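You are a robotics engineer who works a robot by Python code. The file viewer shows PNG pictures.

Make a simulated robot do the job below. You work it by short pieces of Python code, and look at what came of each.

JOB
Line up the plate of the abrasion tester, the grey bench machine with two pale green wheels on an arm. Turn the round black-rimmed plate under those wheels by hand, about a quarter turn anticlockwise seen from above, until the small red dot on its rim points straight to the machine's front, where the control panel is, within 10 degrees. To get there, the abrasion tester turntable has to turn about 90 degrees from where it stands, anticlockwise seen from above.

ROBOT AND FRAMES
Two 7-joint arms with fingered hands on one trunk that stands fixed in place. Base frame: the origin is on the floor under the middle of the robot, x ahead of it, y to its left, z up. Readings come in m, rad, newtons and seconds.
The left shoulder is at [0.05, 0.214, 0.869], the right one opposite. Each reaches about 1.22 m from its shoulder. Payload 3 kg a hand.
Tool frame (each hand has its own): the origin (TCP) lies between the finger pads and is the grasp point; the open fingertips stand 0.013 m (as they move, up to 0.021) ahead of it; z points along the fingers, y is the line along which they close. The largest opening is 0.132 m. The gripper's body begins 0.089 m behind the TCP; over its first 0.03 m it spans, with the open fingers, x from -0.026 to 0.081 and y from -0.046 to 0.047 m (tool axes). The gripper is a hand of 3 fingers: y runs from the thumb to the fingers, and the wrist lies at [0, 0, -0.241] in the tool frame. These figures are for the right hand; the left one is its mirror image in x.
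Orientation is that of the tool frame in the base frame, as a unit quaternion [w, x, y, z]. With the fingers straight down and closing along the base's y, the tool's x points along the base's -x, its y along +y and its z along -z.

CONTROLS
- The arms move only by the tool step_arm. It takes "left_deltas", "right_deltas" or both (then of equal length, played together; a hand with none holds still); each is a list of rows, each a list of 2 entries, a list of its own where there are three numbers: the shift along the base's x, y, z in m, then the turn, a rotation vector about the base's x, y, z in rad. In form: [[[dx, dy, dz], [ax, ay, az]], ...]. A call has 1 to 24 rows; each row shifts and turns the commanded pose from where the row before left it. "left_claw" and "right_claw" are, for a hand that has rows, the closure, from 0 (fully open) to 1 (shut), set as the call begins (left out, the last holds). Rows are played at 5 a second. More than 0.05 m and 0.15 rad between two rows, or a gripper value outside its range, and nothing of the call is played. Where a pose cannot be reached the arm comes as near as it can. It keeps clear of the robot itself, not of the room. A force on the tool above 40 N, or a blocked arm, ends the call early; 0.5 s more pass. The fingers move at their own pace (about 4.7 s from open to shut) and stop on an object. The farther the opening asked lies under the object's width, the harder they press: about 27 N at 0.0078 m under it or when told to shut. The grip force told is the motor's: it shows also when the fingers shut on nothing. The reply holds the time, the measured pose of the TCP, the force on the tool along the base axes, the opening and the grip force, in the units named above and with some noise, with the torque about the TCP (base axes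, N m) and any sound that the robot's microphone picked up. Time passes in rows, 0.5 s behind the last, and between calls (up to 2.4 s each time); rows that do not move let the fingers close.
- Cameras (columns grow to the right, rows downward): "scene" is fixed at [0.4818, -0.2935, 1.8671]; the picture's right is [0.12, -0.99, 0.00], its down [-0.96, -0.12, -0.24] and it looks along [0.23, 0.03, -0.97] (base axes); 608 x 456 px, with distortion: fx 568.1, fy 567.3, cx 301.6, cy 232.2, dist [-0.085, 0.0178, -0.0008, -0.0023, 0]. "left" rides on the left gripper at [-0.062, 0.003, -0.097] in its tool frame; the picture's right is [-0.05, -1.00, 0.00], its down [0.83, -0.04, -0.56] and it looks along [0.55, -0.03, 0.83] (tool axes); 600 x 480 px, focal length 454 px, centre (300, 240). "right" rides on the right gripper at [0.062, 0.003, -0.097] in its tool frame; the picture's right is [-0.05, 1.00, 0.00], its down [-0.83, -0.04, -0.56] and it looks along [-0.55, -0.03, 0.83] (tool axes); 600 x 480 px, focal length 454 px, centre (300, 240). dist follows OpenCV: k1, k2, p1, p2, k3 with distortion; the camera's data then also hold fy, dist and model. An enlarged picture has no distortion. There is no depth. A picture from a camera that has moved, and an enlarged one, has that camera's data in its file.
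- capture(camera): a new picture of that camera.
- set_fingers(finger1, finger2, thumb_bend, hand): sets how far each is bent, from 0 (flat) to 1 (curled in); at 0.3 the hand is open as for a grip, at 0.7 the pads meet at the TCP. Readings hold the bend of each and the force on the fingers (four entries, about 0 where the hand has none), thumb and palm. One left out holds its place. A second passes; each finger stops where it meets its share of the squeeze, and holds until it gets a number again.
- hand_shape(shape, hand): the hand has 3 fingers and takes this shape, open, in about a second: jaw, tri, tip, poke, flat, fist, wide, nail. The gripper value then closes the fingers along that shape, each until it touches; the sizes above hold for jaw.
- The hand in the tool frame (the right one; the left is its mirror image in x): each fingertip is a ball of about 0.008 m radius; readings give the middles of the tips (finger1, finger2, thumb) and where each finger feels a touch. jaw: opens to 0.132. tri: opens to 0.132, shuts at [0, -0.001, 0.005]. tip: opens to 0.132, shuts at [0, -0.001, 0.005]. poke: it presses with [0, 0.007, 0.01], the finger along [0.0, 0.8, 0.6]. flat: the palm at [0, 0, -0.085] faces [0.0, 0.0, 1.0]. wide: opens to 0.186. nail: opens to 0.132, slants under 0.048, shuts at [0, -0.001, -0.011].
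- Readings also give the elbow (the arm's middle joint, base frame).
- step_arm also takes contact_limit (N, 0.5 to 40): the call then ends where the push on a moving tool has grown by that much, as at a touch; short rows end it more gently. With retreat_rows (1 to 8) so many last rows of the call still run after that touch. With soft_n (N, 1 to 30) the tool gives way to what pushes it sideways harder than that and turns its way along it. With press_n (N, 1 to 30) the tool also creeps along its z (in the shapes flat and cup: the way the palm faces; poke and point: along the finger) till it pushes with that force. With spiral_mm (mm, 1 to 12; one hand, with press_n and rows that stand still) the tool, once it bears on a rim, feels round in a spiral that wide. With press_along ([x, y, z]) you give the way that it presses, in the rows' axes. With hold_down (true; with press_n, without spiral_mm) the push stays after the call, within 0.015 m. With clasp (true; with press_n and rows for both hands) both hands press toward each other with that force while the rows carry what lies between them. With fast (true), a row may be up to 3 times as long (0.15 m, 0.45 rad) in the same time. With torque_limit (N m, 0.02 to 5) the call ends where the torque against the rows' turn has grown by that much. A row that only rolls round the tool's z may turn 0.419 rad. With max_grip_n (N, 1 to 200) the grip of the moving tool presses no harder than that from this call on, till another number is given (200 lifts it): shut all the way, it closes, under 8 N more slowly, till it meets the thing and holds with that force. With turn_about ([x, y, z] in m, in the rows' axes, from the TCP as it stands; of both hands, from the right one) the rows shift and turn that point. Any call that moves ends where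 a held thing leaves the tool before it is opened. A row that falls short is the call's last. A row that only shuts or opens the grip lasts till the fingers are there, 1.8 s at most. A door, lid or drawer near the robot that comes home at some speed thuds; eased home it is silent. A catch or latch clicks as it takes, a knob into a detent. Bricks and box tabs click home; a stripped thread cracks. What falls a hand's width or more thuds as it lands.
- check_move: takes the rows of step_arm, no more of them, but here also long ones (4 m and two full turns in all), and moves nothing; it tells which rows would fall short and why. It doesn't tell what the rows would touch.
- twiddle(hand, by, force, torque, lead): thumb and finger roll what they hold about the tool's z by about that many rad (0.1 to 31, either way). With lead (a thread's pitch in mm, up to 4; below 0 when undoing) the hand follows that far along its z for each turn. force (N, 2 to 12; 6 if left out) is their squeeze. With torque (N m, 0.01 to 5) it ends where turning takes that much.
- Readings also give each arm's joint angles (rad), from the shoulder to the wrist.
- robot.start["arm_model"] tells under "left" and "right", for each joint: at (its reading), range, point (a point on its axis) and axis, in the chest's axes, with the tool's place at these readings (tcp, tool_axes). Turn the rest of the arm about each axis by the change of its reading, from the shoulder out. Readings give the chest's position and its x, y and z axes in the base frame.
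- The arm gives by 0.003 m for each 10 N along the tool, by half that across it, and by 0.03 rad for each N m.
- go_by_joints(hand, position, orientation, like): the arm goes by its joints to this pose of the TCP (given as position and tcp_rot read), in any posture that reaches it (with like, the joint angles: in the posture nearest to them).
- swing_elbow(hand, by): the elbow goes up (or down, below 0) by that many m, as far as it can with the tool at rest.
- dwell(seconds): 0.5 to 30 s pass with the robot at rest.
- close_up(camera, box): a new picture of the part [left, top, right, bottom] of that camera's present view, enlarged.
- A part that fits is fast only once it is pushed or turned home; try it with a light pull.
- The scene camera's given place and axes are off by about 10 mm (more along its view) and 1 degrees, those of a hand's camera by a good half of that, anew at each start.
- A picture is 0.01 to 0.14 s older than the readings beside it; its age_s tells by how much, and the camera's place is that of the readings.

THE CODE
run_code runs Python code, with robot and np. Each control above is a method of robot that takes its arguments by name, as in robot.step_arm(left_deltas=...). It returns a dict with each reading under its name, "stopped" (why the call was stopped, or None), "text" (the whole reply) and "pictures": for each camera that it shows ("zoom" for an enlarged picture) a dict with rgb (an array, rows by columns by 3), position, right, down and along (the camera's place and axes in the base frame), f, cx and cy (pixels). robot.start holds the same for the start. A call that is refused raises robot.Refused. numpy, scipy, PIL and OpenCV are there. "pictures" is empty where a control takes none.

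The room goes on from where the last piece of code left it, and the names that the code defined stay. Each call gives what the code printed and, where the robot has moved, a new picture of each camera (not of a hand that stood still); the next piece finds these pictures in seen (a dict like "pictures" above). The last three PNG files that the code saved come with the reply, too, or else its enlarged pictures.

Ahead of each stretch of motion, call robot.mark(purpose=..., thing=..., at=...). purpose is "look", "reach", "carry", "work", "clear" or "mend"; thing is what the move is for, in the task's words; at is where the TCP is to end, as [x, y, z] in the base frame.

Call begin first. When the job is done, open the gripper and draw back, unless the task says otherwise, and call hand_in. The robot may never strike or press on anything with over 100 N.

Request:
begin()

```text
The code runs in /workdir/runs/start0.
t: 0.0
left_position: [0.4304, -0.0704, 1.1684]
left_tcp_rot: [0.0, 0.257, 0.967, 0.001]
left_wrist_force: [-0.2, 0.1, -0.2]
left_torque: [0.01, 0.0, 0.0]
left_opening: 0.1319
left_finger_force: 0.1
left_shape: jaw
left_bend: [0.3, 0.3, 0.3]
left_finger forces: [0.0, 0.0, 0.0, 0.1, 0.0, 0.0]
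left_fingertips: [[-0.0122, 0.0747, 0.0047], [0.012, 0.074, 0.0046], [0.0004, -0.0749, 0.0042]]
left_joint angles: [-0.614, 0.072, -0.016, 0.295, 0.033, 0.581, 1.682]
left_elbow: [0.2271, 0.0743, 1.4816]
right_position: [0.3531, -0.401, 1.222]
right_tcp_rot: [0.0, 0.255, 0.967, 0.0]
right_wrist_force: [0.6, 0.0, -0.1]
right_torque: [0.02, 0.02, -0.02]
right_opening: 0.132
right_finger_force: 0.1
right_shape: jaw
right_bend: [0.3, 0.3, 0.3]
right_finger forces: [0.1, 0.1, 0.0, 0.0, 0.1, 0.1]
right_fingertips: [[0.0115, 0.0738, 0.0052], [-0.0119, 0.074, 0.0048], [0.0001, -0.0754, 0.0043]]
right_joint angles: [0.506, -0.023, 0.024, 0.34, -0.052, 0.618, -1.571]
right_elbow: [0.1342, -0.277, 1.5125]
chest position: [0.0002, 0.0, 0.9534]
chest axes: [[1.0, 0.0, 0.0], [0.0, 1.0, 0.0], [0.0, 0.0, 1.0]]
at 0 s; pictures: scene, right, left
```

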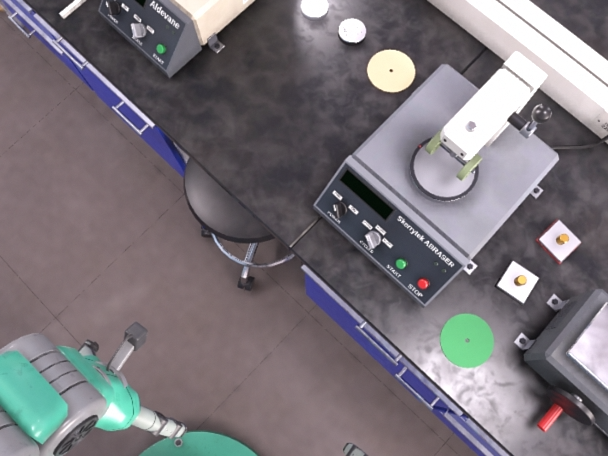

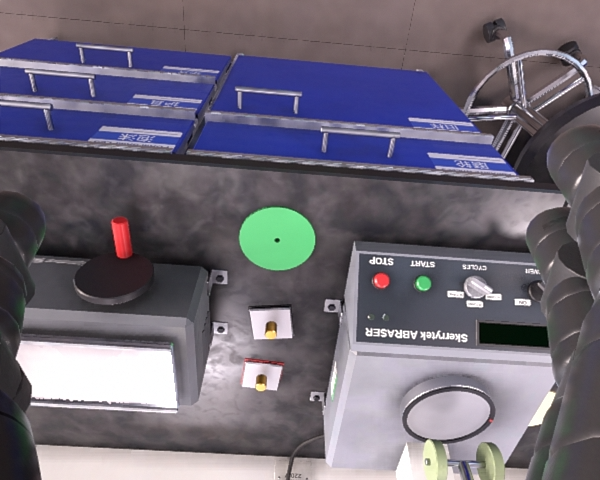

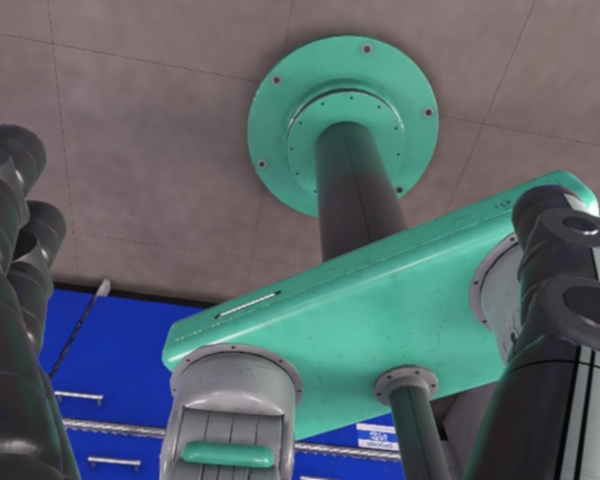

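```python
import pprint
from PIL import Image
s=robot.start
print(s.keys())
for c,p in s['pictures'].items():
    print(c,{k:(v if k!='rgb' else v.shape) for k,v in p.items()})
z1=robot.close_up(camera='scene',box=[385,110,505,215])
z2=robot.close_up(camera='right',box=[380,360,530,480])
z3=robot.close_up(camera='scene',box=[300,40,580,320])
for i,z in enumerate([z1,z2,z3]):
    p=z['pictures']['zoom']
    print({k:(v if k!='rgb' else v.shape) for k,v in p.items()})
    Image.fromarray(p['rgb']).save(f'z{i}.png')
pprint.pprint(s['arm_model'])
```

```text
dict_keys(['stopped', 'text', 't', 'left_position', 'left_tcp_rot', 'left_wrist_force', 'left_torque', 'left_opening', 'left_finger_force', 'left_shape', 'left_bend', 'left_finger forces', 'left_fingertips', 'left_joint angles', 'left_elbow', 'right_position', 'right_tcp_rot', 'right_wrist_force', 'right_torque', 'right_opening', 'right_finger_force', 'right_shape', 'right_bend', 'right_finger forces', 'right_fingertips', 'right_joint angles', 'right_elbow', 'chest position', 'chest axes', 'pictures', 'arm_model'])
scene {'position': array([ 0.4818, -0.2935,  1.8671]), 'right': array([ 0.1217, -0.9926,  0.    ]), 'down': array([-0.9645, -0.1183, -0.236 ]), 'along': array([ 0.2342,  0.0287, -0.9718]), 'f': 568.1, 'cx': 301.6, 'cy': 232.2, 'fy': 567.3, 'dist': array([-0.085 ,  0.0178, -0.0008, -0.0023,  0.    ]), 'model': 'radial', 'age_s': 0.053, 'rgb': (456, 608, 3)}
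right {'position': array([ 0.301 , -0.3668,  1.3186]), 'right': array([0.5375, 0.8433, 0.0018]), 'down': array([ 0.7004, -0.4476,  0.5559]), 'along': array([ 0.4695, -0.2975, -0.8312]), 'f': 453.7, 'cx': 300.0, 'cy': 240.0, 'age_s': 0.052, 'rgb': (480, 600, 3)}
left {'position': array([ 0.4864, -0.0991,  1.2664]), 'right': array([-0.4495, -0.8933, -0.0016]), 'down': array([-0.7431,  0.3729,  0.5555]), 'along': array([-0.4957,  0.2508, -0.8315]), 'f': 453.7, 'cx': 300.0, 'cy': 240.0, 'age_s': 0.051, 'rgb': (480, 600, 3)}
{'position': array([ 0.4818, -0.2935,  1.8671]), 'right': array([ 0.1217, -0.9926,  0.    ]), 'down': array([-0.9645, -0.1183, -0.236 ]), 'along': array([ 0.2342,  0.0287, -0.9718]), 'f': 2411.5, 'cx': -313.0, 'cy': 527.6, 'age_s': 0.053, 'rgb': (454, 608, 3)}
{'position': array([ 0.301 , -0.3668,  1.3186]), 'right': array([0.5375, 0.8433, 0.0018]), 'down': array([ 0.7004, -0.4476,  0.5559]), 'along': array([ 0.4695, -0.2975, -0.8312]), 'f': 1814.7, 'cx': -320.0, 'cy': -480.0, 'age_s': 0.052, 'rgb': (480, 600, 3)}
{'position': array([ 0.4818, -0.2935,  1.8671]), 'right': array([ 0.1217, -0.9926,  0.    ]), 'down': array([-0.9645, -0.1183, -0.236 ]), 'along': array([ 0.2342,  0.0287, -0.9718]), 'f': 893.8, 'cx': 94.3, 'cy': 312.2, 'age_s': 0.053, 'rgb': (454, 608, 3)}
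{'left': {'at': [-0.61488,
                 0.07243,
                 -0.01641,
                 0.29514,
                 0.03246,
                 0.58119,
                 1.68232],
          'axis': [[0.0, 0.0, 1.0],
                   [1.7304, 2.4507, 0.0],
                   [-1.5954, 1.1265, 0.431],
                   [2.3291, 3.2495, 0.1283],
                   [-0.7975, 0.5784, -0.1717],
                   [1.7613, 2.4286, 0.0003],
                   [0.0003, -0.0003, 1.0]],
          'point': [[0.05, 0.2138, -0.085],
                    [0.0634, 0.2043, 0.1505],
                    [0.0894, 0.1844, 0.2985],
                    [0.2281, 0.0761, 0.5249],
                    [0.2885, 0.0323, 0.5379],
                    [0.4306, -0.0708, 0.4557],
                    [0.4306, -0.0708, 0.3957]],
          'range': [[-2.46091, 2.46091],
                    [-0.41888, 0.64577],
                    [-0.62832, 0.62832],
                    [-0.29671, 0.64577],
                    [-2.86234, 2.86234],
                    [-0.68068, 0.68068],
                    [-3.00197, 3.00197]],
          'slides': [False, False, False, False, False, False, False],
          'tcp': [0.4305, -0.0707, 0.2143],
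          'tool_axes': [[-0.8698, 0.4933, 0.0004],
                        [0.4933, 0.8698, 0.0002],
                        [-0.0003, 0.0003, -1.0]]},
 'right': {'at': [0.50545,
                  -0.02321,
                  0.02531,
                  0.33964,
                  -0.05236,
                  0.61767,
                  -1.57132],
           'axis': [[0.0, 0.0, -1.0],
                    [1.4527, 2.6248, 0.0],
                    [1.7456, -0.9661, 0.1395],
                    [1.9222, 3.5021, 0.2015],
                    [0.8352, -0.4744, 0.2781],
                    [1.4816, 2.6086, 0.0003],
                    [-0.0001, 0.0002, -1.0]],
           'point': [[0.05, -0.2137, -0.085],
                     [0.0454, -0.2112, 0.1514],
                     [0.0352, -0.2077, 0.3025],
                     [0.1341, -0.2767, 0.5571],
                     [0.1974, -0.3126, 0.5781],
                     [0.3524, -0.4006, 0.5096],
                     [0.3524, -0.4006, 0.4496]],
           'range': [[-2.46091, 2.46091],
                     [-0.41888, 0.64577],
                     [-0.62832, 0.62832],
                     [-0.29671, 0.64577],
                     [-2.86234, 2.86234],
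                     [-0.68068, 0.68068],
                     [-3.00197, 3.00197]],
           'slides': [False, False, False, False, False, False, False],
           'tcp': [0.3523, -0.4006, 0.2682],
           'tool_axes': [[-0.8698, 0.4934, 0.0002],
                         [0.4934, 0.8698, 0.0001],
                         [-0.0001, 0.0002, -1.0]]}}
at 0 s; pictures: z0.png, z1.png, z2.png
```

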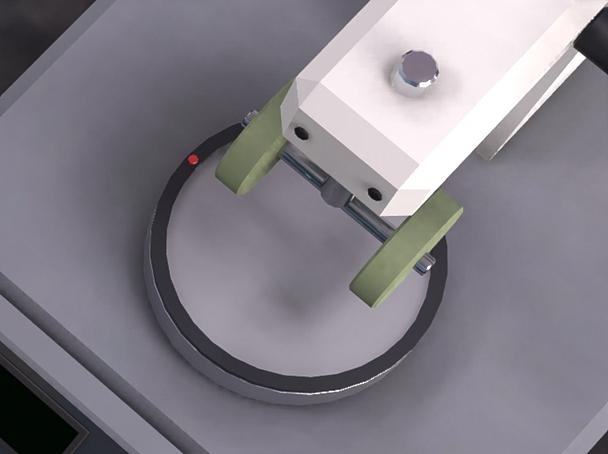

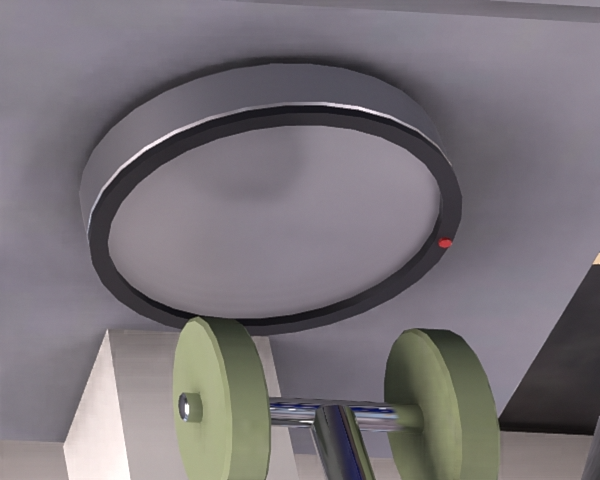

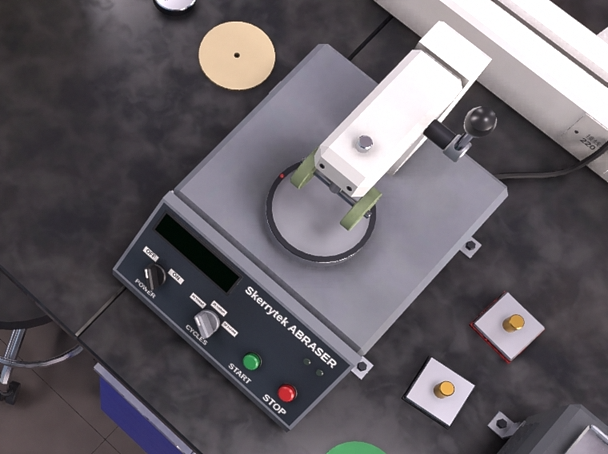

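```python
P1=z1['pictures']['zoom'];P2=z2['pictures']['zoom'];P3=z3['pictures']['zoom']
def ray(p,u,v):
    d=np.array(p['along'])+np.array(p['right'])*(u-p['cx'])/p['f']+np.array(p['down'])*(v-p['cy'])/p.get('fy',p['f'])
    return np.array(p['position']),d/np.linalg.norm(d)
def tri(*rs):
    A=np.zeros((3,3));b=np.zeros(3)
    for o,d in rs:
        M=np.eye(3)-np.outer(d,d);A+=M;b+=M@o
    x=np.linalg.solve(A,b)
    return x,[float(np.linalg.norm(np.cross(x-o,d))) for o,d in rs]
def onz(p,u,v,z):
    o,d=ray(p,u,v);return o+d*(z-o[2])/d[2]
def proj(p,x):
    d=np.array(x)-p['position'];w=d@p['along']
    return np.array([p['cx']+p['f']*(d@p['right'])/w,p['cy']+p.get('fy',p['f'])*(d@p['down'])/w])
np.set_printoptions(precision=4,suppress=True)
print('dot',tri(ray(P1,193.5,159.5),ray(P2,445,243)))
print('axle end R',tri(ray(P1,429,265),ray(P2,184,407)))
R0=s['pictures']['right']
print('stop',tri(ray(P3,288,392),ray(R0,380,281)))
print('start',tri(ray(P3,252,361),ray(R0,423,284)))
z4=robot.close_up(camera='right',box=[310,230,600,480])
z5=robot.close_up(camera='scene',box=[305,145,485,315])
z6=robot.close_up(camera='scene',box=[410,40,570,190])
P4=z4['pictures']['zoom'];P5=z5['pictures']['zoom'];P6=z6['pictures']['zoom']
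for i,p in enumerate([P4,P5,P6]):
    Image.fromarray(p['rgb']).save(f'z{i}.png')
```

```text
dot (array([ 0.8757, -0.4439,  0.9606]), [0.006208789177556153, 0.0062087891775561704])
axle end R (array([ 0.8208, -0.5249,  1.0169]), [0.005527841741240336, 0.005527841741240522])
stop (array([ 0.6559, -0.4817,  0.8779]), [0.00788733781516985, 0.00788733781516971])
start (array([ 0.684 , -0.4378,  0.8845]), [0.008168983086438673, 0.008168983086438514])
at 0 s; pictures: z0.png, z1.png, z2.png
```

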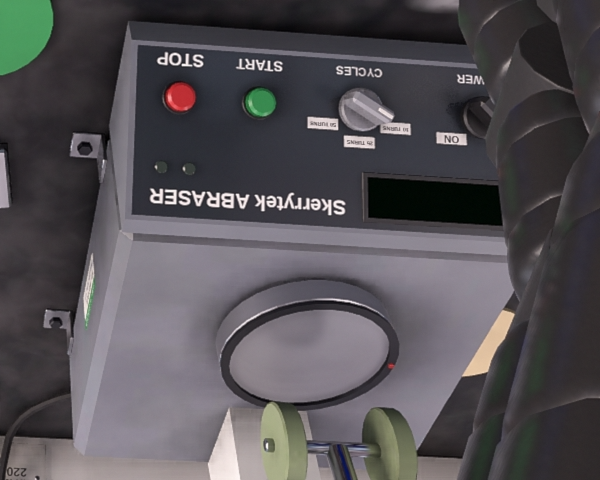

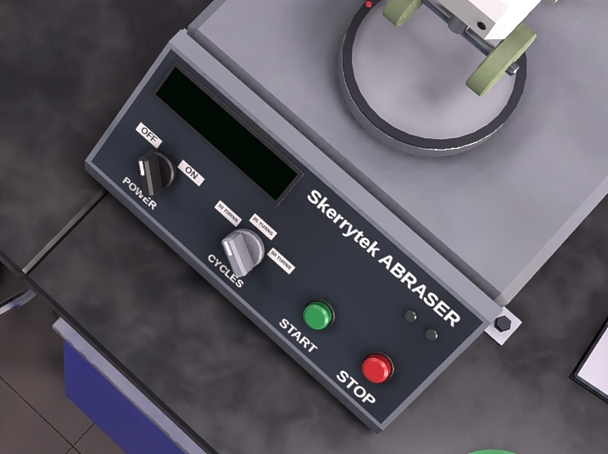

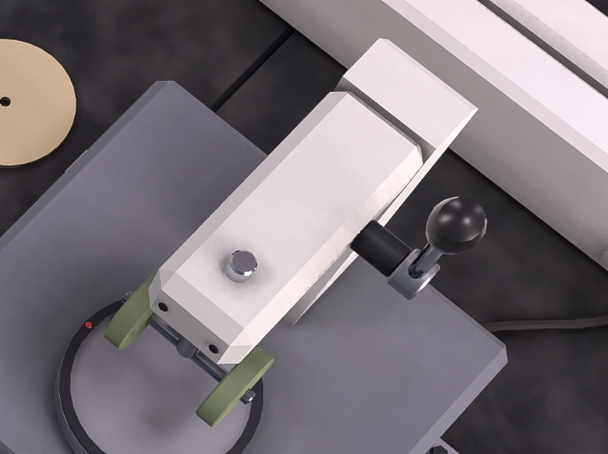

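```python
from scipy.optimize import least_squares
from scipy.ndimage import map_coordinates
import cv2
def circfit(pts):
    pts=np.array(pts)[:,:2]
    r=least_squares(lambda q:np.linalg.norm(pts-q[:2],axis=1)-q[2],[*pts.mean(0),0.05],loss='soft_l1',f_scale=0.0005)
    return r.x,np.abs(r.fun).max()
out1=[(150,240),(160,195),(185,157),(220,131),(447,260),(440,295),(415,344),(375,377),(310,393),(250,385),(200,352),(165,305)]
in1=[(166,240),(175,200),(200,165),(430,280),(405,331),(365,365),(310,377),(255,369),(210,340),(178,296)]
out2=[(88,240),(100,195),(150,146),(230,112),(310,104),(380,116),(440,152),(462,205),(450,250),(400,295),(340,321),(280,333),(150,321),(105,285)]
for z in [0.95,0.96,0.97]:
    print(z,'scene out',circfit([onz(P1,*p,z) for p in out1]),'in',circfit([onz(P1,*p,z) for p in in1]),'dot',onz(P1,193.5,159.5,z))
    print(z,'right out',circfit([onz(P2,*p,z) for p in out2]),'dot',onz(P2,445,243,z))
# machine axes
for nm,p,a,b,z in [('scene seam',P5,(188,32),(502,306),0.93),('scene panel top',P5,(172,47),(487,324),0.93),('scene panel bottom',P5,(90,163),(378,424),0.85),('scene side R',P3,(360,351),(507,195),0.93),('scene sideL',P3,(175,191),(320,44),0.93),('right seam',P4,(133,236),(505,258),0.93),('right panel bot',P4,(137,44),(465,62),0.85)]:
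    A=onz(p,*a,z);B=onz(p,*b,z);d=B-A
    print(nm,A,B,np.degrees(np.arctan2(d[1],d[0])),np.linalg.norm(d))
print('panel top right',tri(ray(P5,487,324),ray(P4,133,215)))
print('panel bot right',tri(ray(P5,378,424),ray(P4,137,44)))
print('bolt',tri(ray(P5,503,324),ray(P4,85,148)))
print('bolt2',tri(ray(P3,470,245),ray(P4,55,323)))
print('seam right',tri(ray(P5,493,298),ray(P4,133,237)))
```

```text
0.95 scene out (array([ 0.8462, -0.4965,  0.0594]), np.float64(0.0009350565842112871)) in (array([ 0.8464, -0.4968,  0.0532]), np.float64(0.000496240436132063)) dot [ 0.8807 -0.452   0.95  ]
0.95 right out (array([ 0.8522, -0.4845,  0.0621]), np.float64(0.0017785501414994964)) dot [ 0.8912 -0.4396  0.95  ]
0.96 scene out (array([ 0.8422, -0.4943,  0.0588]), np.float64(0.0009242115505461654)) in (array([ 0.8425, -0.4946,  0.0526]), np.float64(0.0004903157113754636)) dot [ 0.8763 -0.4503  0.96  ]
0.96 right out (array([ 0.8373, -0.4814,  0.0604]), np.float64(0.0017233794799044744)) dot [ 0.8752 -0.4377  0.96  ]
0.97 scene out (array([ 0.8383, -0.4921,  0.0581]), np.float64(0.0009133680977915712)) in (array([ 0.8385, -0.4924,  0.052 ]), np.float64(0.00048440341880890553)) dot [ 0.872  -0.4485  0.97  ]
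0.97 right out (array([ 0.8223, -0.4782,  0.0587]), np.float64(0.0016685761517977876)) dot [ 0.8592 -0.4357  0.97  ]
scene seam [ 0.8549 -0.3374  0.93  ] [ 0.6947 -0.5544  0.93  ] -126.43862599256995 0.2697197747297936
scene panel top [ 0.8431 -0.3279  0.93  ] [ 0.682  -0.5455  0.93  ] -126.52178132051094 0.27079213879189645
scene panel bottom [ 0.7804 -0.2823  0.85  ] [ 0.6213 -0.4974  0.85  ] -126.48678255922763 0.2675653329296329
scene side R [ 0.6999 -0.5526  0.93  ] [ 0.897 -0.706  0.93 ] -37.88156960737236 0.24978387674861652
scene sideL [ 0.8567 -0.3383  0.93  ] [ 1.0584 -0.4874  0.93  ] -36.49001022559958 0.25084730822845197
right seam [ 0.7   -0.537  0.93 ] [ 0.8505 -0.3407  0.93  ] 52.52686132044671 0.24733474476716383
right panel bot [ 0.6225 -0.4823  0.85  ] [ 0.7539 -0.3041  0.85  ] 53.58432301457745 0.2214153412790948
panel top right (array([ 0.683 , -0.5367,  0.9304]), [0.008586501006481723, 0.008586501006481803])
panel bot right (array([ 0.6214, -0.4894,  0.852 ]), [0.007486663209269607, 0.007486663209269577])
bolt (array([ 0.7083, -0.5785,  0.819 ]), [0.008070351510479808, 0.008070351510479867])
bolt2 (array([ 0.8765, -0.7054,  0.8181]), [0.005442625220517736, 0.0054426252205180695])
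seam right (array([ 0.6998, -0.5427,  0.9311]), [0.005398317683632887, 0.005398317683632925])
at 0 s; pictures: none, as the robot has not moved
```

```python
from scipy.spatial.transform import Rotation as Rot
def q2R(q): return Rot.from_quat([q[1],q[2],q[3],q[0]])
def dirv(a): a=np.radians(a);return np.array([np.cos(a),np.sin(a),0])
C=np.array([0.840,-0.486,0.96]);FR=143.5
robot.mark(purpose='reach',thing='abrasion tester turntable',at=(C+0.043*dirv(FR-45)).tolist())
r=robot.hand_shape(shape='poke',hand='right')
print(r['text'])
```

```text
t: 1.6
left_position: [0.4303, -0.0704, 1.1684]
left_tcp_rot: [0.0, 0.257, 0.967, 0.001]
left_wrist_force: [0.1, -1.0, -0.1]
left_torque: [0.01, 0.02, 0.02]
left_opening: 0.1319
left_finger_force: 0.1
left_shape: jaw
left_bend: [0.3, 0.3, 0.3]
left_finger forces: [0.1, 0.0, 0.0, 0.0, 0.0, 0.1]
left_fingertips: [[-0.0122, 0.0747, 0.0047], [0.012, 0.074, 0.0046], [0.0004, -0.0749, 0.0042]]
left_joint angles: [-0.614, 0.072, -0.016, 0.295, 0.033, 0.581, 1.682]
left_elbow: [0.2271, 0.0743, 1.4816]
right_position: [0.3531, -0.401, 1.222]
right_tcp_rot: [0.0, 0.255, 0.967, 0.0]
right_wrist_force: [0.2, 0.3, -0.1]
right_torque: [0.03, 0.0, -0.03]
right_opening: 0.0001
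right_finger_force: 0.1
right_shape: poke
right_bend: [0.73, 0.73, 1.0]
right_finger forces: [0.1, 0.1, 0.0, 0.1, 0.1, 0.0]
right_fingertips: [[0.0111, 0.0163, -0.0185], [-0.012, 0.0171, -0.0178], [0.0, 0.0243, -0.0155]]
right_joint angles: [0.506, -0.023, 0.024, 0.34, -0.052, 0.618, -1.571]
right_elbow: [0.1342, -0.277, 1.5125]
chest position: [0.0002, 0.0, 0.9534]
chest axes: [[1.0, 0.0, 0.0], [0.0, 1.0, 0.0], [0.0, 0.0, 1.0]]
at 2 s; pictures: scene, right
```

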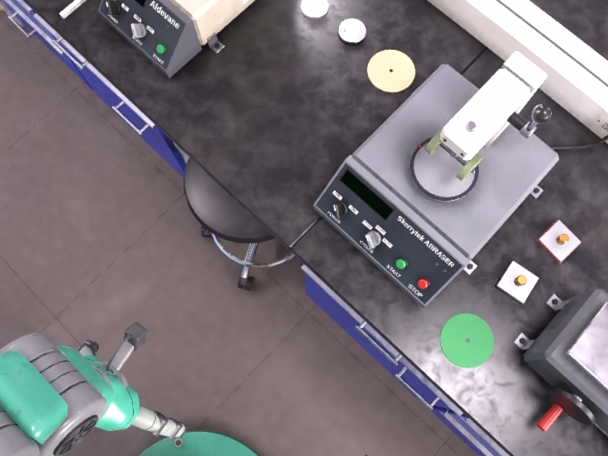

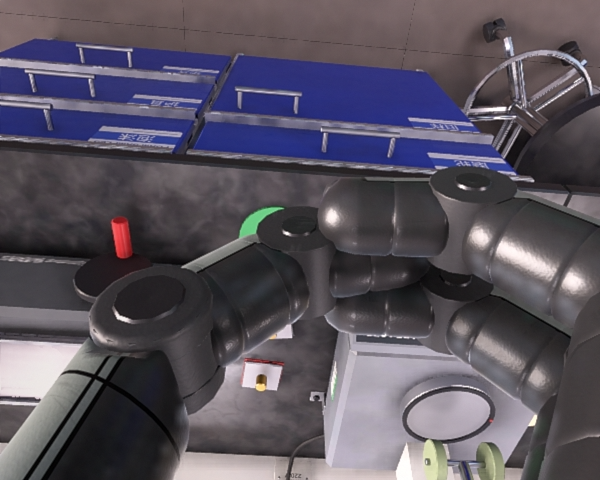

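```python
r=robot.capture(camera='right')
print(r['text'])
Image.fromarray(r['pictures']['right']['rgb']).save('a.png')
```

```text
taken
at 2 s; pictures: a.png
```

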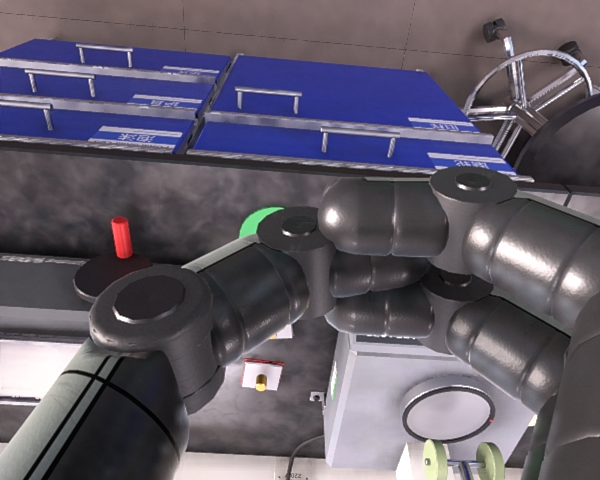

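```python
r=robot.dwell(seconds=1.0)
def show(r):
    for k in ['t','stopped','right_position','right_tcp_rot','right_wrist_force','right_torque','right_shape','right_opening','right_bend','right_finger forces','right_fingertips','right_joint angles','right_elbow']:
        print(k,r.get(k))
    for k in r:
        if k not in s and k not in('pictures',): print('EXTRA',k,r[k])
show(r)
```

```text
t 2.6
stopped None
right_position [0.3531, -0.401, 1.222]
right_tcp_rot [0.0, 0.255, 0.967, 0.0]
right_wrist_force [0.2, 0.4, -0.1]
right_torque [0.02, 0.0, 0.02]
right_shape poke
right_opening 0.0001
right_bend [0.72, 0.72, 1.0]
right_finger forces [0.1, 0.1, 0.0, 0.0, 0.0, 0.0]
right_fingertips [[0.0122, 0.0182, -0.0208], [-0.0114, 0.0183, -0.0209], [0.0005, 0.0263, -0.0193]]
right_joint angles [0.506, -0.023, 0.024, 0.34, -0.052, 0.618, -1.571]
right_elbow [0.1342, -0.277, 1.5125]
EXTRA left_mean force [0.19, 0.17, -0.05]
EXTRA right_mean force [-0.35, -0.36, 0.08]
at 3 s; pictures: scene
```

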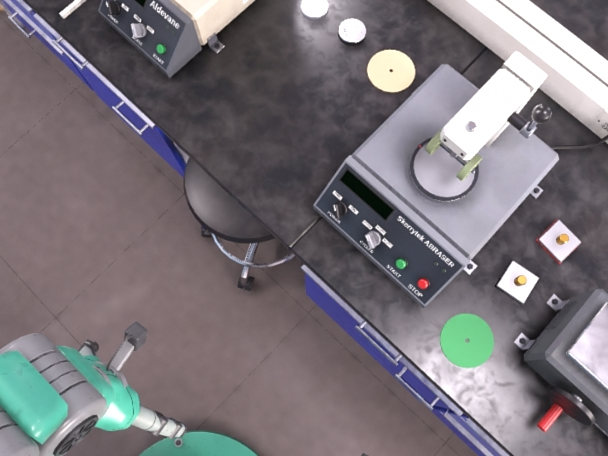

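```python
robot.mark(purpose='mend',thing='fingertips for turning the turntable',at=r['right_position'])
r=robot.set_fingers(finger1=0.7,finger2=0.7,thumb_bend=0.7,hand='right')
show(r)
```

```text
t 3.9
stopped None
right_position [0.3531, -0.401, 1.222]
right_tcp_rot [0.0, 0.255, 0.967, 0.0]
right_wrist_force [0.4, 0.4, -0.1]
right_torque [0.0, 0.01, -0.01]
right_shape fingers
right_opening 0.0002
right_bend [0.8, 0.8, 0.77]
right_finger forces [0.0, 0.0, 0.0, 0.0, 0.1, 0.1]
right_fingertips [[0.0121, -0.0051, -0.0112], [-0.0117, -0.0047, -0.0112], [0.0004, 0.0045, -0.007]]
right_joint angles [0.506, -0.023, 0.024, 0.34, -0.052, 0.618, -1.571]
right_elbow [0.1342, -0.277, 1.5125]
EXTRA left_mean force [0.08, 0.14, 0.08]
EXTRA right_mean force [0.04, 0.06, -0.08]
at 4 s; pictures: scene
```

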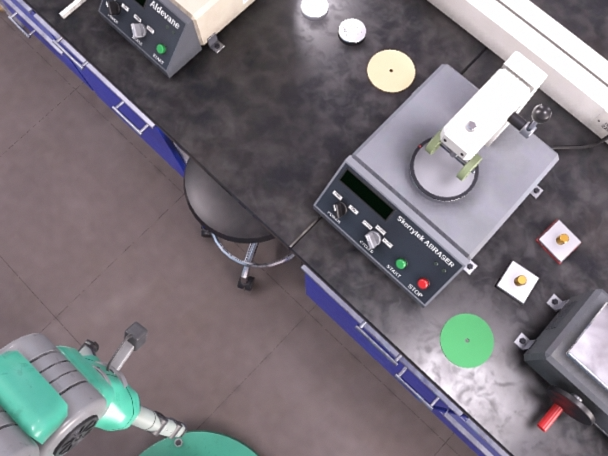

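```python
up=np.array([0,0,1.]);fr=dirv(FR);tl=np.radians(30)
zt=-np.cos(tl)*up-np.sin(tl)*fr; xt=np.cos(tl)*fr-np.sin(tl)*up; yt=np.cross(zt,xt)
RT=Rot.from_matrix(np.c_[xt,yt,zt])
def rows_to(p0,R0,p1,R1,n,ease=True):
    t=np.linspace(0,1,n+1); u=(3*t**2-2*t**3) if ease else t
    dp=np.array(p1)-np.array(p0); rv=(R1*R0.inv()).as_rotvec()
    return [[(dp*d).tolist(),(rv*d).tolist()] for d in np.diff(u)]
hover=C+0.042*dirv(FR-45)-zt*0.08
rows=rows_to(r['right_position'],q2R(r['right_tcp_rot']),hover,RT,17)
ck=robot.check_move(right_deltas=rows);print(hover,ck['text'])
ck2=robot.check_move(right_deltas=rows+[[(zt*0.07).tolist(),[0,0,0]],[(0.042*(dirv(FR+45)-dirv(FR-45))).tolist(),[0,0,0]]]);print(ck2['text'])
```

```text
[ 0.8016 -0.4207  1.0293] every row is in reach
right fingertips at the last pose, as now bent (base frame): [[0.785, -0.415, 1.033], [0.802, -0.427, 1.045], [0.8, -0.415, 1.035]]
every row is in reach
right fingertips at the last pose, as now bent (base frame): [[0.778, -0.483, 0.972], [0.795, -0.496, 0.984], [0.793, -0.483, 0.975]]
at 4 s; pictures: scene
```

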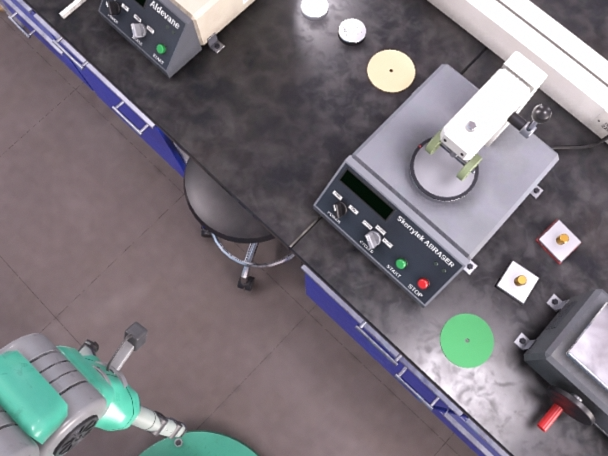

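```python
robot.mark(purpose='reach',thing='abrasion tester turntable',at=hover.tolist())
r=robot.step_arm(right_deltas=rows)
show(r)
```

```text
t 7.8
stopped None
right_position [0.8001, -0.421, 1.0303]
right_tcp_rot [0.243, 0.303, 0.918, -0.081]
right_wrist_force [0.1, -0.3, 0.7]
right_torque [-0.01, 0.03, 0.0]
right_shape fingers
right_opening 0.0001
right_bend [0.78, 0.78, 0.77]
right_finger forces [0.1, 0.1, 0.0, 0.1, 0.0, 0.0]
right_fingertips [[0.0118, -0.006, -0.0034], [-0.0113, -0.0061, -0.0033], [-0.0003, 0.0014, -0.0009]]
right_joint angles [0.44, 0.23, -0.188, 0.241, 0.049, 0.328, -1.073]
right_elbow [0.452, -0.2748, 1.3384]
EXTRA right joints allow a turn about the tool's z of [4.014, -1.92]
at 8 s; pictures: scene, right
```

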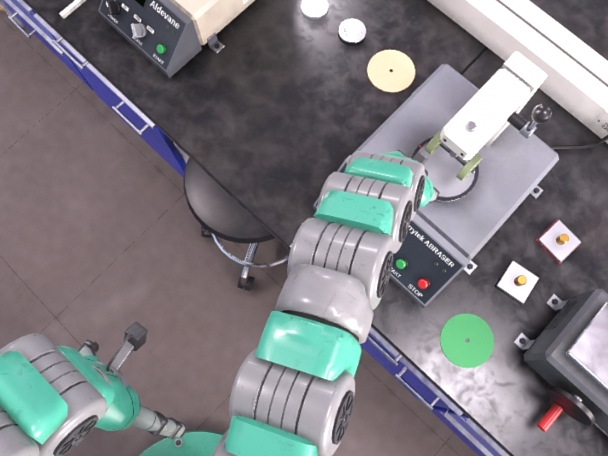

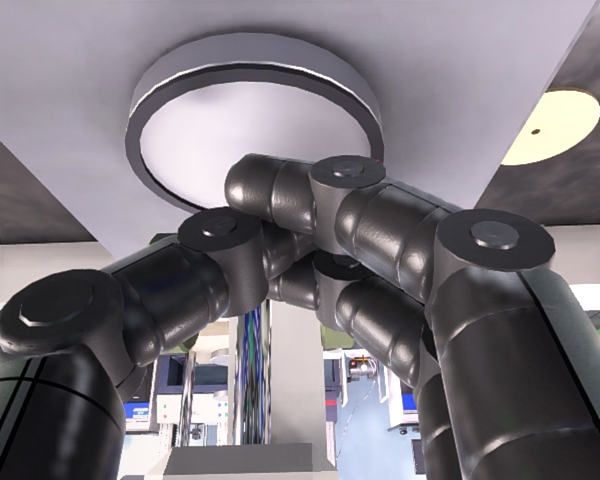

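```python
H1=seen['right']
zz=robot.close_up(camera='right',box=[105,10,405,250]);P7=zz['pictures']['zoom']
print({k:v for k,v in P7.items() if k!='rgb'})
im=P7['rgb'].copy()
for a in range(0,360,10):
    u=proj(P7,C+0.06*dirv(a));cv2.circle(im,(int(u[0]),int(u[1])),2,(0,255,0),-1)
Image.fromarray(im).resize((1200,960),Image.LANCZOS).save('a.png')
```

```text
{'position': array([ 0.7196, -0.3575,  1.0836]), 'right': array([0.6314, 0.775 , 0.0253]), 'down': array([ 0.3328, -0.3003,  0.8939]), 'along': array([ 0.7004, -0.556 , -0.4475]), 'f': 907.3, 'cx': 390.0, 'cy': 460.0, 'age_s': 0.029}
at 8 s; pictures: a.png
```

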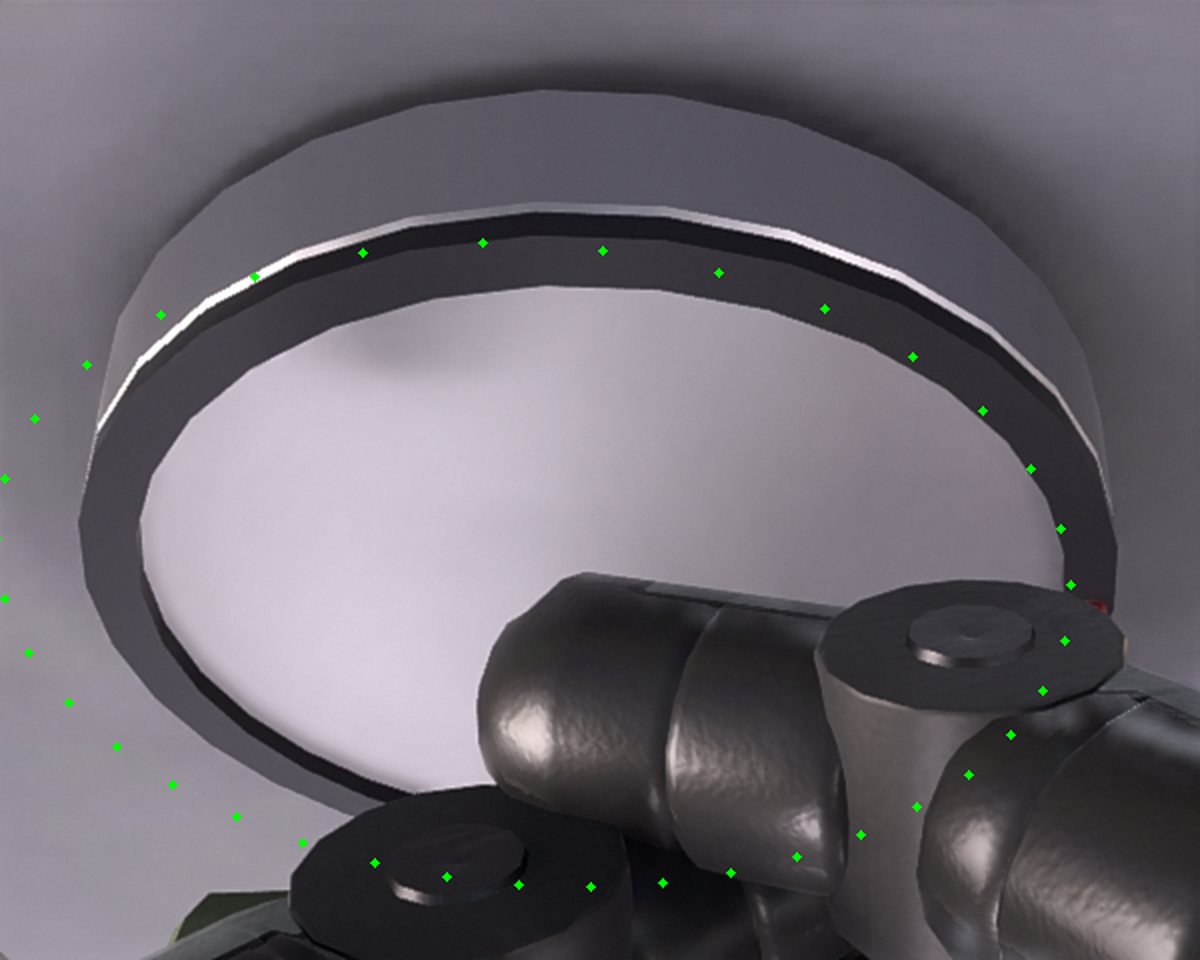

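```python
in7=np.array([(140,523),(151,473),(189,418),(250,369),(333,327),(435,299),(545,286),(660,290),(769,310),(871,347),(954,393),(1016,447),(1053,503),(1065,557),(160,637),(207,700),(285,762),(370,797)])/2
out7=np.array([(79,522),(85,580),(112,640),(158,700),(220,750),(295,793),(411,250),(536,236),(665,240),(790,263),(904,305),(1117,548),(1113,600)])/2
in2=[(108,243),(120,208),(160,168),(230,135),(310,125),(370,135),(420,163),(441,207)]
ptsobs=[ # (cam, pic, uv)
 [('s',P1,(193.5,159.5)),('r',P2,(445,243))],
 [('s',P1,(429,265)),('r',P2,(184,407))],
 [('s',P5,(377,367)),('r',P4,(179,97))],
 [('s',P5,(317,315)),('r',P4,(260,103))],
 [('s',P5,(503,324)),('r',P4,(85,148))],
 [('s',P3,(470,245)),('r',P4,(55,323))],
 [('s',P5,(378,424)),('r',P4,(137,44))],
 [('s',P5,(411,315)),('r',P4,(189,170))],
 [('s',P3,(237,55.5)),('r',H1,(535.5,131.5))],
]
def adj(p,e):
    M=np.c_[p['right'],p['down'],p['along']]
    M2=M@Rot.from_rotvec(e[3:]).as_matrix()
    q=dict(p);q['position']=np.array(p['position'])+M@e[:3];q['right'],q['down'],q['along']=M2.T
    return q
def resid(x):
    E={'s':x[0:6],'r':x[6:12]};c=x[12:15];ri,ro=x[15:17]
    res=list(x[0:3]/[0.007,0.007,0.014])+list(x[3:6]/0.012)+list(x[6:9]/[0.004,0.004,0.006])+list(x[9:12]/0.007)
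    for cam,p,uv,rad in [('s',P1,in1,ri),('r',P2,in2,ri),('r',P7,in7,ri),('r',P7,out7,ro)]:
        q=adj(p,E[cam])
        res+=[(np.linalg.norm(onz(q,*u,c[2])-c)-rad)/0.0008 for u in uv]
    for ob in ptsobs:
        (o1,d1),(o2,d2)=[ray(adj(p,E[cam]),*u) for cam,p,u in ob]
        n=np.cross(d1,d2);res.append((o1-o2)@n/np.linalg.norm(n)/0.0015)
    return np.array(res)
f=least_squares(resid,np.r_[np.zeros(12),C,0.052,0.059],x_scale=0.01)
print(f.x);print(np.sqrt(np.diag(np.linalg.inv(f.jac.T@f.jac))));print(f.fun.round(1))
ES,ER=f.x[:6],f.x[6:12];C1=f.x[12:15]
q=adj(P7,ER)
Rn=q2R(r['right_tcp_rot']);tip=np.array(r['right_position'])+Rn.apply(r['right_fingertips'][0])
print('tip proj',proj(q,tip)*2,proj(P7,tip)*2, 'radius px',0.008/((tip-q['position'])@q['along'])*q['f']*2)
for cam,p,u in [(ES,P1,(193.5,159.5)),(ER,P2,(445,243))]:
    d=onz(adj(p,cam),*u,C1[2]+0.0005)-C1;print('dot',np.degrees(np.arctan2(d[1],d[0])),np.linalg.norm(d))
for nm,e,p,a,b,z in [('scene seam',ES,P5,(188,32),(502,306),0.93),('scene panel bottom',ES,P5,(90,163),(378,424),0.85),('scene sideL',ES,P3,(175,191),(320,44),0.93),('right panel bot',ER,P4,(137,44),(465,62),0.85)]:
    A=onz(adj(p,e),*a,z);B=onz(adj(p,e),*b,z);d=B-A
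    print(nm,np.degrees(np.arctan2(d[1],d[0])))
```

```text
[-0.0052 -0.0011 -0.0057  0.0044 -0.0091  0.0096 -0.0015  0.0005  0.0015
 -0.0033  0.0025 -0.0039  0.8458 -0.4832  0.9572  0.053   0.0588]
[0.0051 0.006  0.0068 0.0067 0.0052 0.0043 0.0037 0.0038 0.0037 0.0039
 0.0028 0.004  0.004  0.0039 0.0045 0.0005 0.0007]
[-0.7 -0.2 -0.4  0.4 -0.8  0.8 -0.4  0.1  0.3 -0.5  0.4 -0.6  0.1  0.3
 -0.2  0.1 -0.7  0.4 -0.2  0.5 -0.2 -0.4  0.4 -0.2 -0.4  0.4  0.3 -0.3
 -0.3  0.1 -0.2  0.3  0.3  0.  -0.  -0.2 -0.2 -0.2 -0.2 -0.3  0.   0.4
  0.5  0.  -0.1  0.   0.7 -0.7  0.2  0.2 -0.1  0.  -0.1 -0.   0.  -0.1
 -0.   0.1  0.1  0.1 -0.2  0.4 -0.1  0.2  0.2  0.9 -0.7 -0.7  0.2 -0.1]
tip proj [692.4165 741.9715] [671.7022 759.1293] radius px 138.53812316416216
dot 52.23104420330739 0.05627651428687654
dot 51.50789122030675 0.05754667410587038
scene seam -127.06806604431392
scene panel bottom -127.04125049156264
scene sideL -36.95359161035291
right panel bot 53.840735409980645
at 8 s; pictures: none, as the robot has not moved
```

```python
def overlay(p,rd,e,name,sc=2):
    q=adj(p,e);im=cv2.resize(p['rgb'],None,fx=sc,fy=sc,interpolation=cv2.INTER_CUBIC)
    im=(255*(im/255.)**0.6).astype(np.uint8)
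    Rn=q2R(rd['right_tcp_rot'])
    for t in rd['right_fingertips']:
        w=np.array(rd['right_position'])+Rn.apply(t);d=w-q['position'];d/=np.linalg.norm(d)
        a=np.cross(d,up);a/=np.linalg.norm(a);b=np.cross(d,a)
        for th in np.linspace(0,2*np.pi,40):
            u=proj(q,w+0.008*(a*np.cos(th)+b*np.sin(th)))*sc;cv2.circle(im,(int(u[0]),int(u[1])),1,(0,255,0),-1)
    Image.fromarray(im).save(name)
overlay(R0,s,np.zeros(6),'a.png');overlay(H1,r,np.zeros(6),'b.png')
rh=r
```

```text
at 8 s; pictures: a.png, b.png
```

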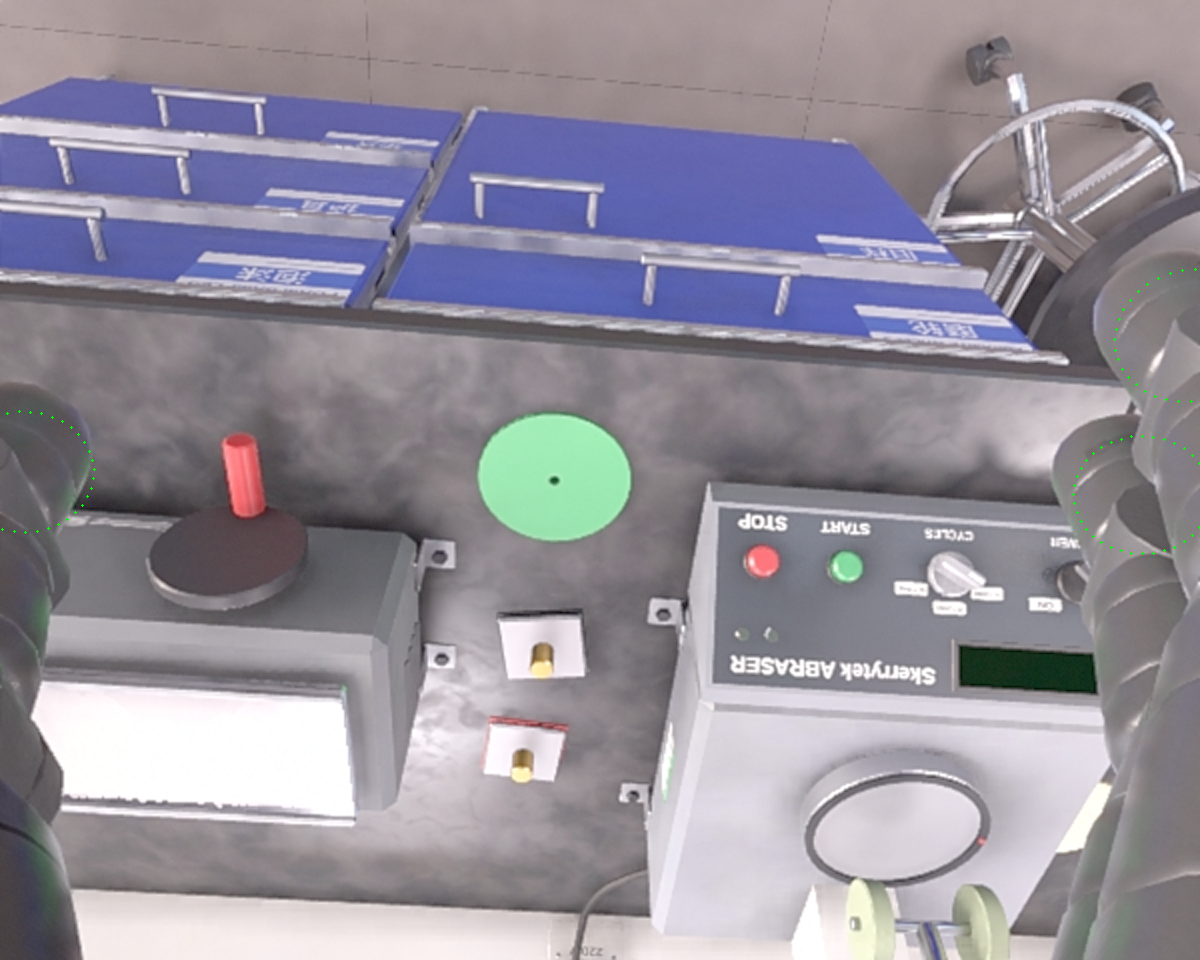

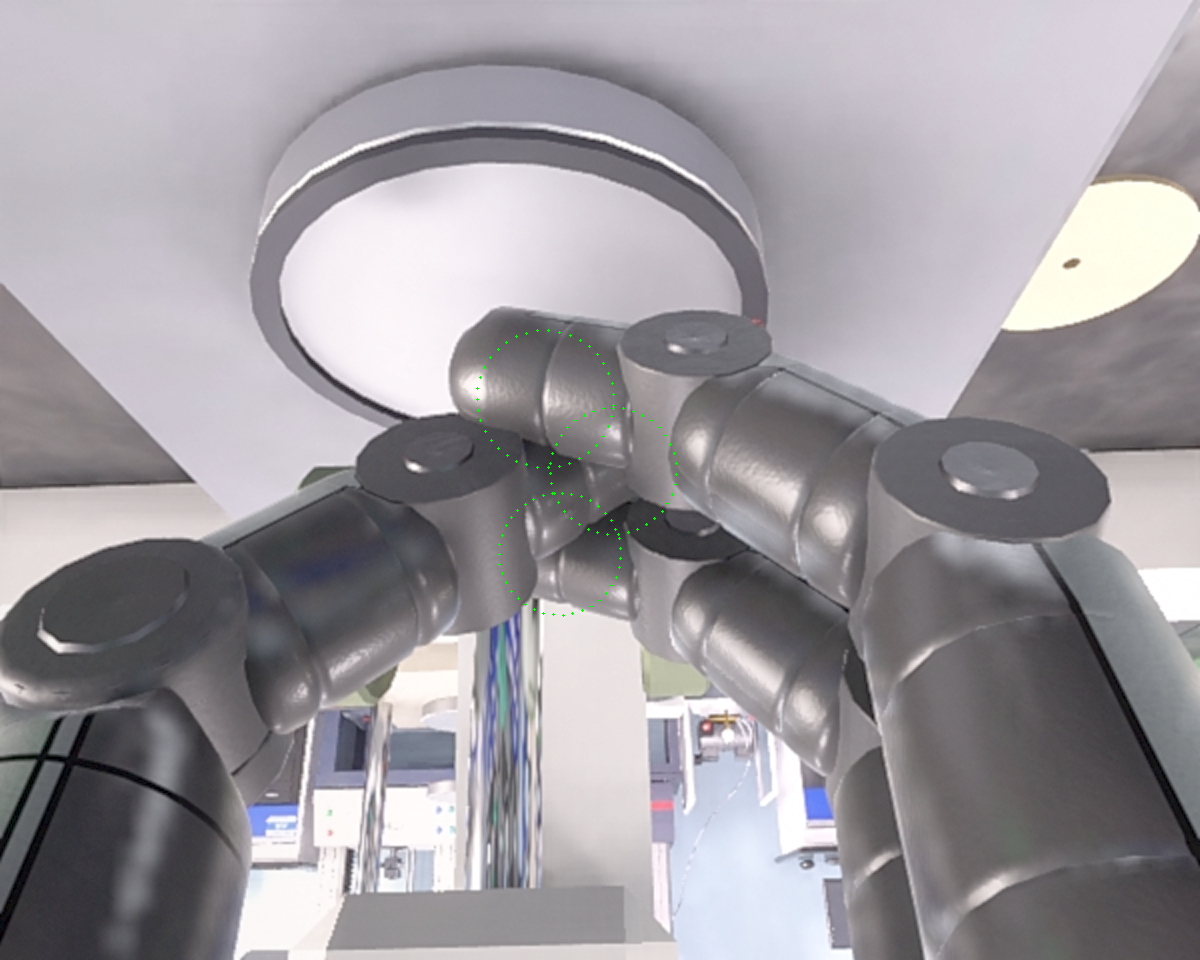

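```python
tipobs=[(H1,rh,0,(519/2,376/2)),(R0,s,1,(1122/2,476/2)),(R0,s,2,(12/2,446/2))]
def resid2(x):
    res=list(resid(x))
    for p,rd,i,uv in tipobs:
        w=np.array(rd['right_position'])+q2R(rd['right_tcp_rot']).apply(rd['right_fingertips'][i])
        res+=list((proj(adj(p,x[6:12]),w)-uv)/4)
    return np.array(res)
f=least_squares(resid2,f.x,x_scale=0.01)
print(f.x);print(np.sqrt(np.diag(np.linalg.inv(f.jac.T@f.jac))));print(f.fun.round(1))
ES,ER=f.x[:6],f.x[6:12];C1=f.x[12:15]
robot.mark(purpose='reach',thing='abrasion tester turntable',at=(C1+0.041*dirv(FR-45)).tolist())
r=robot.set_fingers(finger1=0.55,hand='right');show(r)
Image.fromarray(robot.capture(camera='right')['pictures']['right']['rgb']).save('a.png')
```

```text
[-0.007  -0.002  -0.0067  0.0059 -0.01    0.0086  0.0021  0.0026 -0.0003
 -0.0024  0.0029 -0.0046  0.8473 -0.4798  0.96    0.053   0.0587]
[0.0045 0.0059 0.0067 0.006  0.005  0.0039 0.0007 0.0007 0.0012 0.0023
 0.0026 0.003  0.0015 0.0016 0.0017 0.0005 0.0006]
[-1.  -0.3 -0.5  0.5 -0.8  0.7  0.5  0.6 -0.1 -0.3  0.4 -0.7  0.1  0.2
 -0.2  0.1 -0.7  0.4 -0.2  0.6 -0.2 -0.4  0.4 -0.2 -0.4  0.4  0.3 -0.3
 -0.3  0.1 -0.2  0.3  0.3  0.  -0.  -0.2 -0.2 -0.2 -0.2 -0.2  0.1  0.4
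  0.5  0.  -0.1  0.1  0.7 -0.7  0.2  0.2 -0.1  0.1 -0.2 -0.1 -0.  -0.1
 -0.   0.1  0.1  0.1 -0.2  0.4 -0.   0.2  0.2  0.9 -0.8 -0.7  0.2 -0.1
  0.9 -0.1 -0.3  0.  -0.5  0.2]
t 9.1
stopped None
right_position [0.8005, -0.4206, 1.0303]
right_tcp_rot [0.244, 0.303, 0.918, -0.081]
right_wrist_force [0.1, 0.1, -0.7]
right_torque [-0.01, 0.01, -0.01]
right_shape fingers
right_opening 0.0001
right_bend [0.77, 0.77, 0.77]
right_finger forces [0.0, 0.1, 0.1, 0.0, 0.1, 0.1]
right_fingertips [[0.0118, -0.0048, -0.0033], [-0.012, -0.0047, -0.0031], [0.0, 0.0028, -0.0011]]
right_joint angles [0.438, 0.23, -0.19, 0.241, 0.049, 0.326, -1.072]
right_elbow [0.4514, -0.2781, 1.3402]
EXTRA left_mean force [-0.06, 0.05, -0.04]
EXTRA right_mean force [0.11, 0.04, -0.05]
at 9 s; pictures: scene, a.png
```

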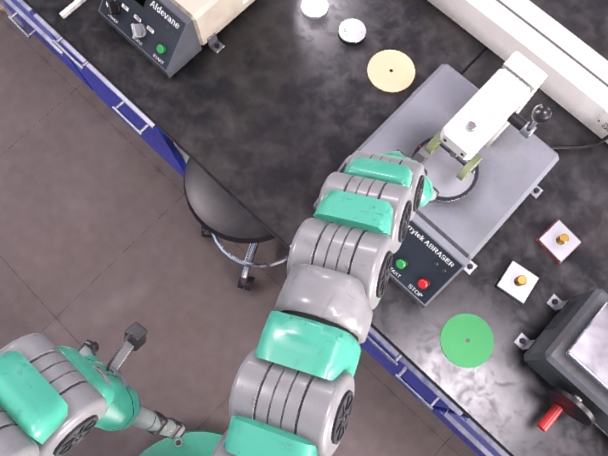

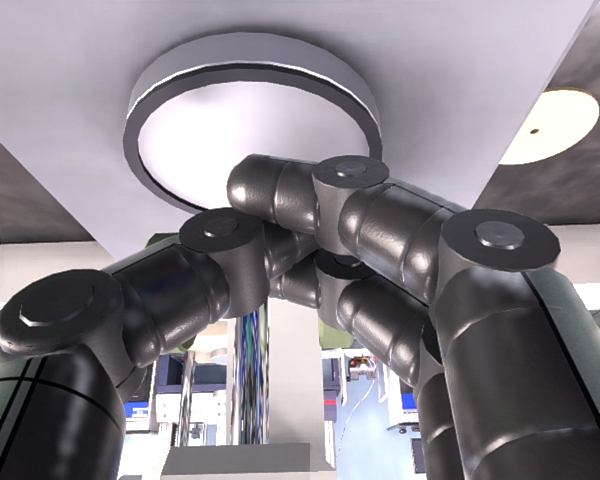

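```python
print(r['text'])
r=robot.dwell(seconds=1.0);show(r)
```

```text
t: 9.1
left_position: [0.4304, -0.0704, 1.1684]
left_tcp_rot: [0.0, 0.257, 0.967, 0.001]
left_wrist_force: [0.6, 0.4, -0.2]
left_mean force: [-0.06, 0.05, -0.04]
left_torque: [-0.01, 0.01, -0.01]
left_opening: 0.1319
left_finger_force: 0.0
left_shape: jaw
left_bend: [0.3, 0.3, 0.3]
left_finger forces: [0.0, 0.0, 0.1, 0.1, 0.0, 0.0]
left_fingertips: [[-0.0122, 0.0747, 0.0047], [0.012, 0.074, 0.0046], [0.0004, -0.0749, 0.0042]]
left_joint angles: [-0.614, 0.073, -0.016, 0.295, 0.033, 0.581, 1.682]
left_elbow: [0.2271, 0.0743, 1.4816]
right_position: [0.8005, -0.4206, 1.0303]
right_tcp_rot: [0.244, 0.303, 0.918, -0.081]
right_wrist_force: [0.1, 0.1, -0.7]
right_mean force: [0.11, 0.04, -0.05]
right_torque: [-0.01, 0.01, -0.01]
right_opening: 0.0001
right_finger_force: 0.0
right_shape: fingers
right_bend: [0.77, 0.77, 0.77]
right_finger forces: [0.0, 0.1, 0.1, 0.0, 0.1, 0.1]
right_fingertips: [[0.0118, -0.0048, -0.0033], [-0.012, -0.0047, -0.0031], [0.0, 0.0028, -0.0011]]
right_joint angles: [0.438, 0.23, -0.19, 0.241, 0.049, 0.326, -1.072]
right_elbow: [0.4514, -0.2781, 1.3402]
chest position: [0.0002, 0.0, 0.9534]
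chest axes: [[1.0, 0.0, 0.0], [0.0, 1.0, 0.0], [0.0, 0.0, 1.0]]
t 10.1
stopped None
right_position [0.8005, -0.4206, 1.0303]
right_tcp_rot [0.244, 0.303, 0.918, -0.081]
right_wrist_force [-0.7, -0.2, -0.3]
right_torque [-0.02, 0.02, 0.0]
right_shape fingers
right_opening 0.0001
right_bend [0.77, 0.76, 0.75]
right_finger forces [0.0, 0.0, 0.0, 0.0, 0.0, 0.0]
right_fingertips [[0.0118, -0.0048, -0.0033], [-0.0121, -0.0043, -0.0011], [0.0, 0.0028, -0.0011]]
right_joint angles [0.438, 0.23, -0.19, 0.241, 0.049, 0.326, -1.072]
right_elbow [0.4514, -0.2781, 1.3402]
EXTRA left_mean force [-0.1, -0.03, 0.04]
EXTRA right_mean force [0.23, -0.02, 0.02]
at 10 s; pictures: scene
```

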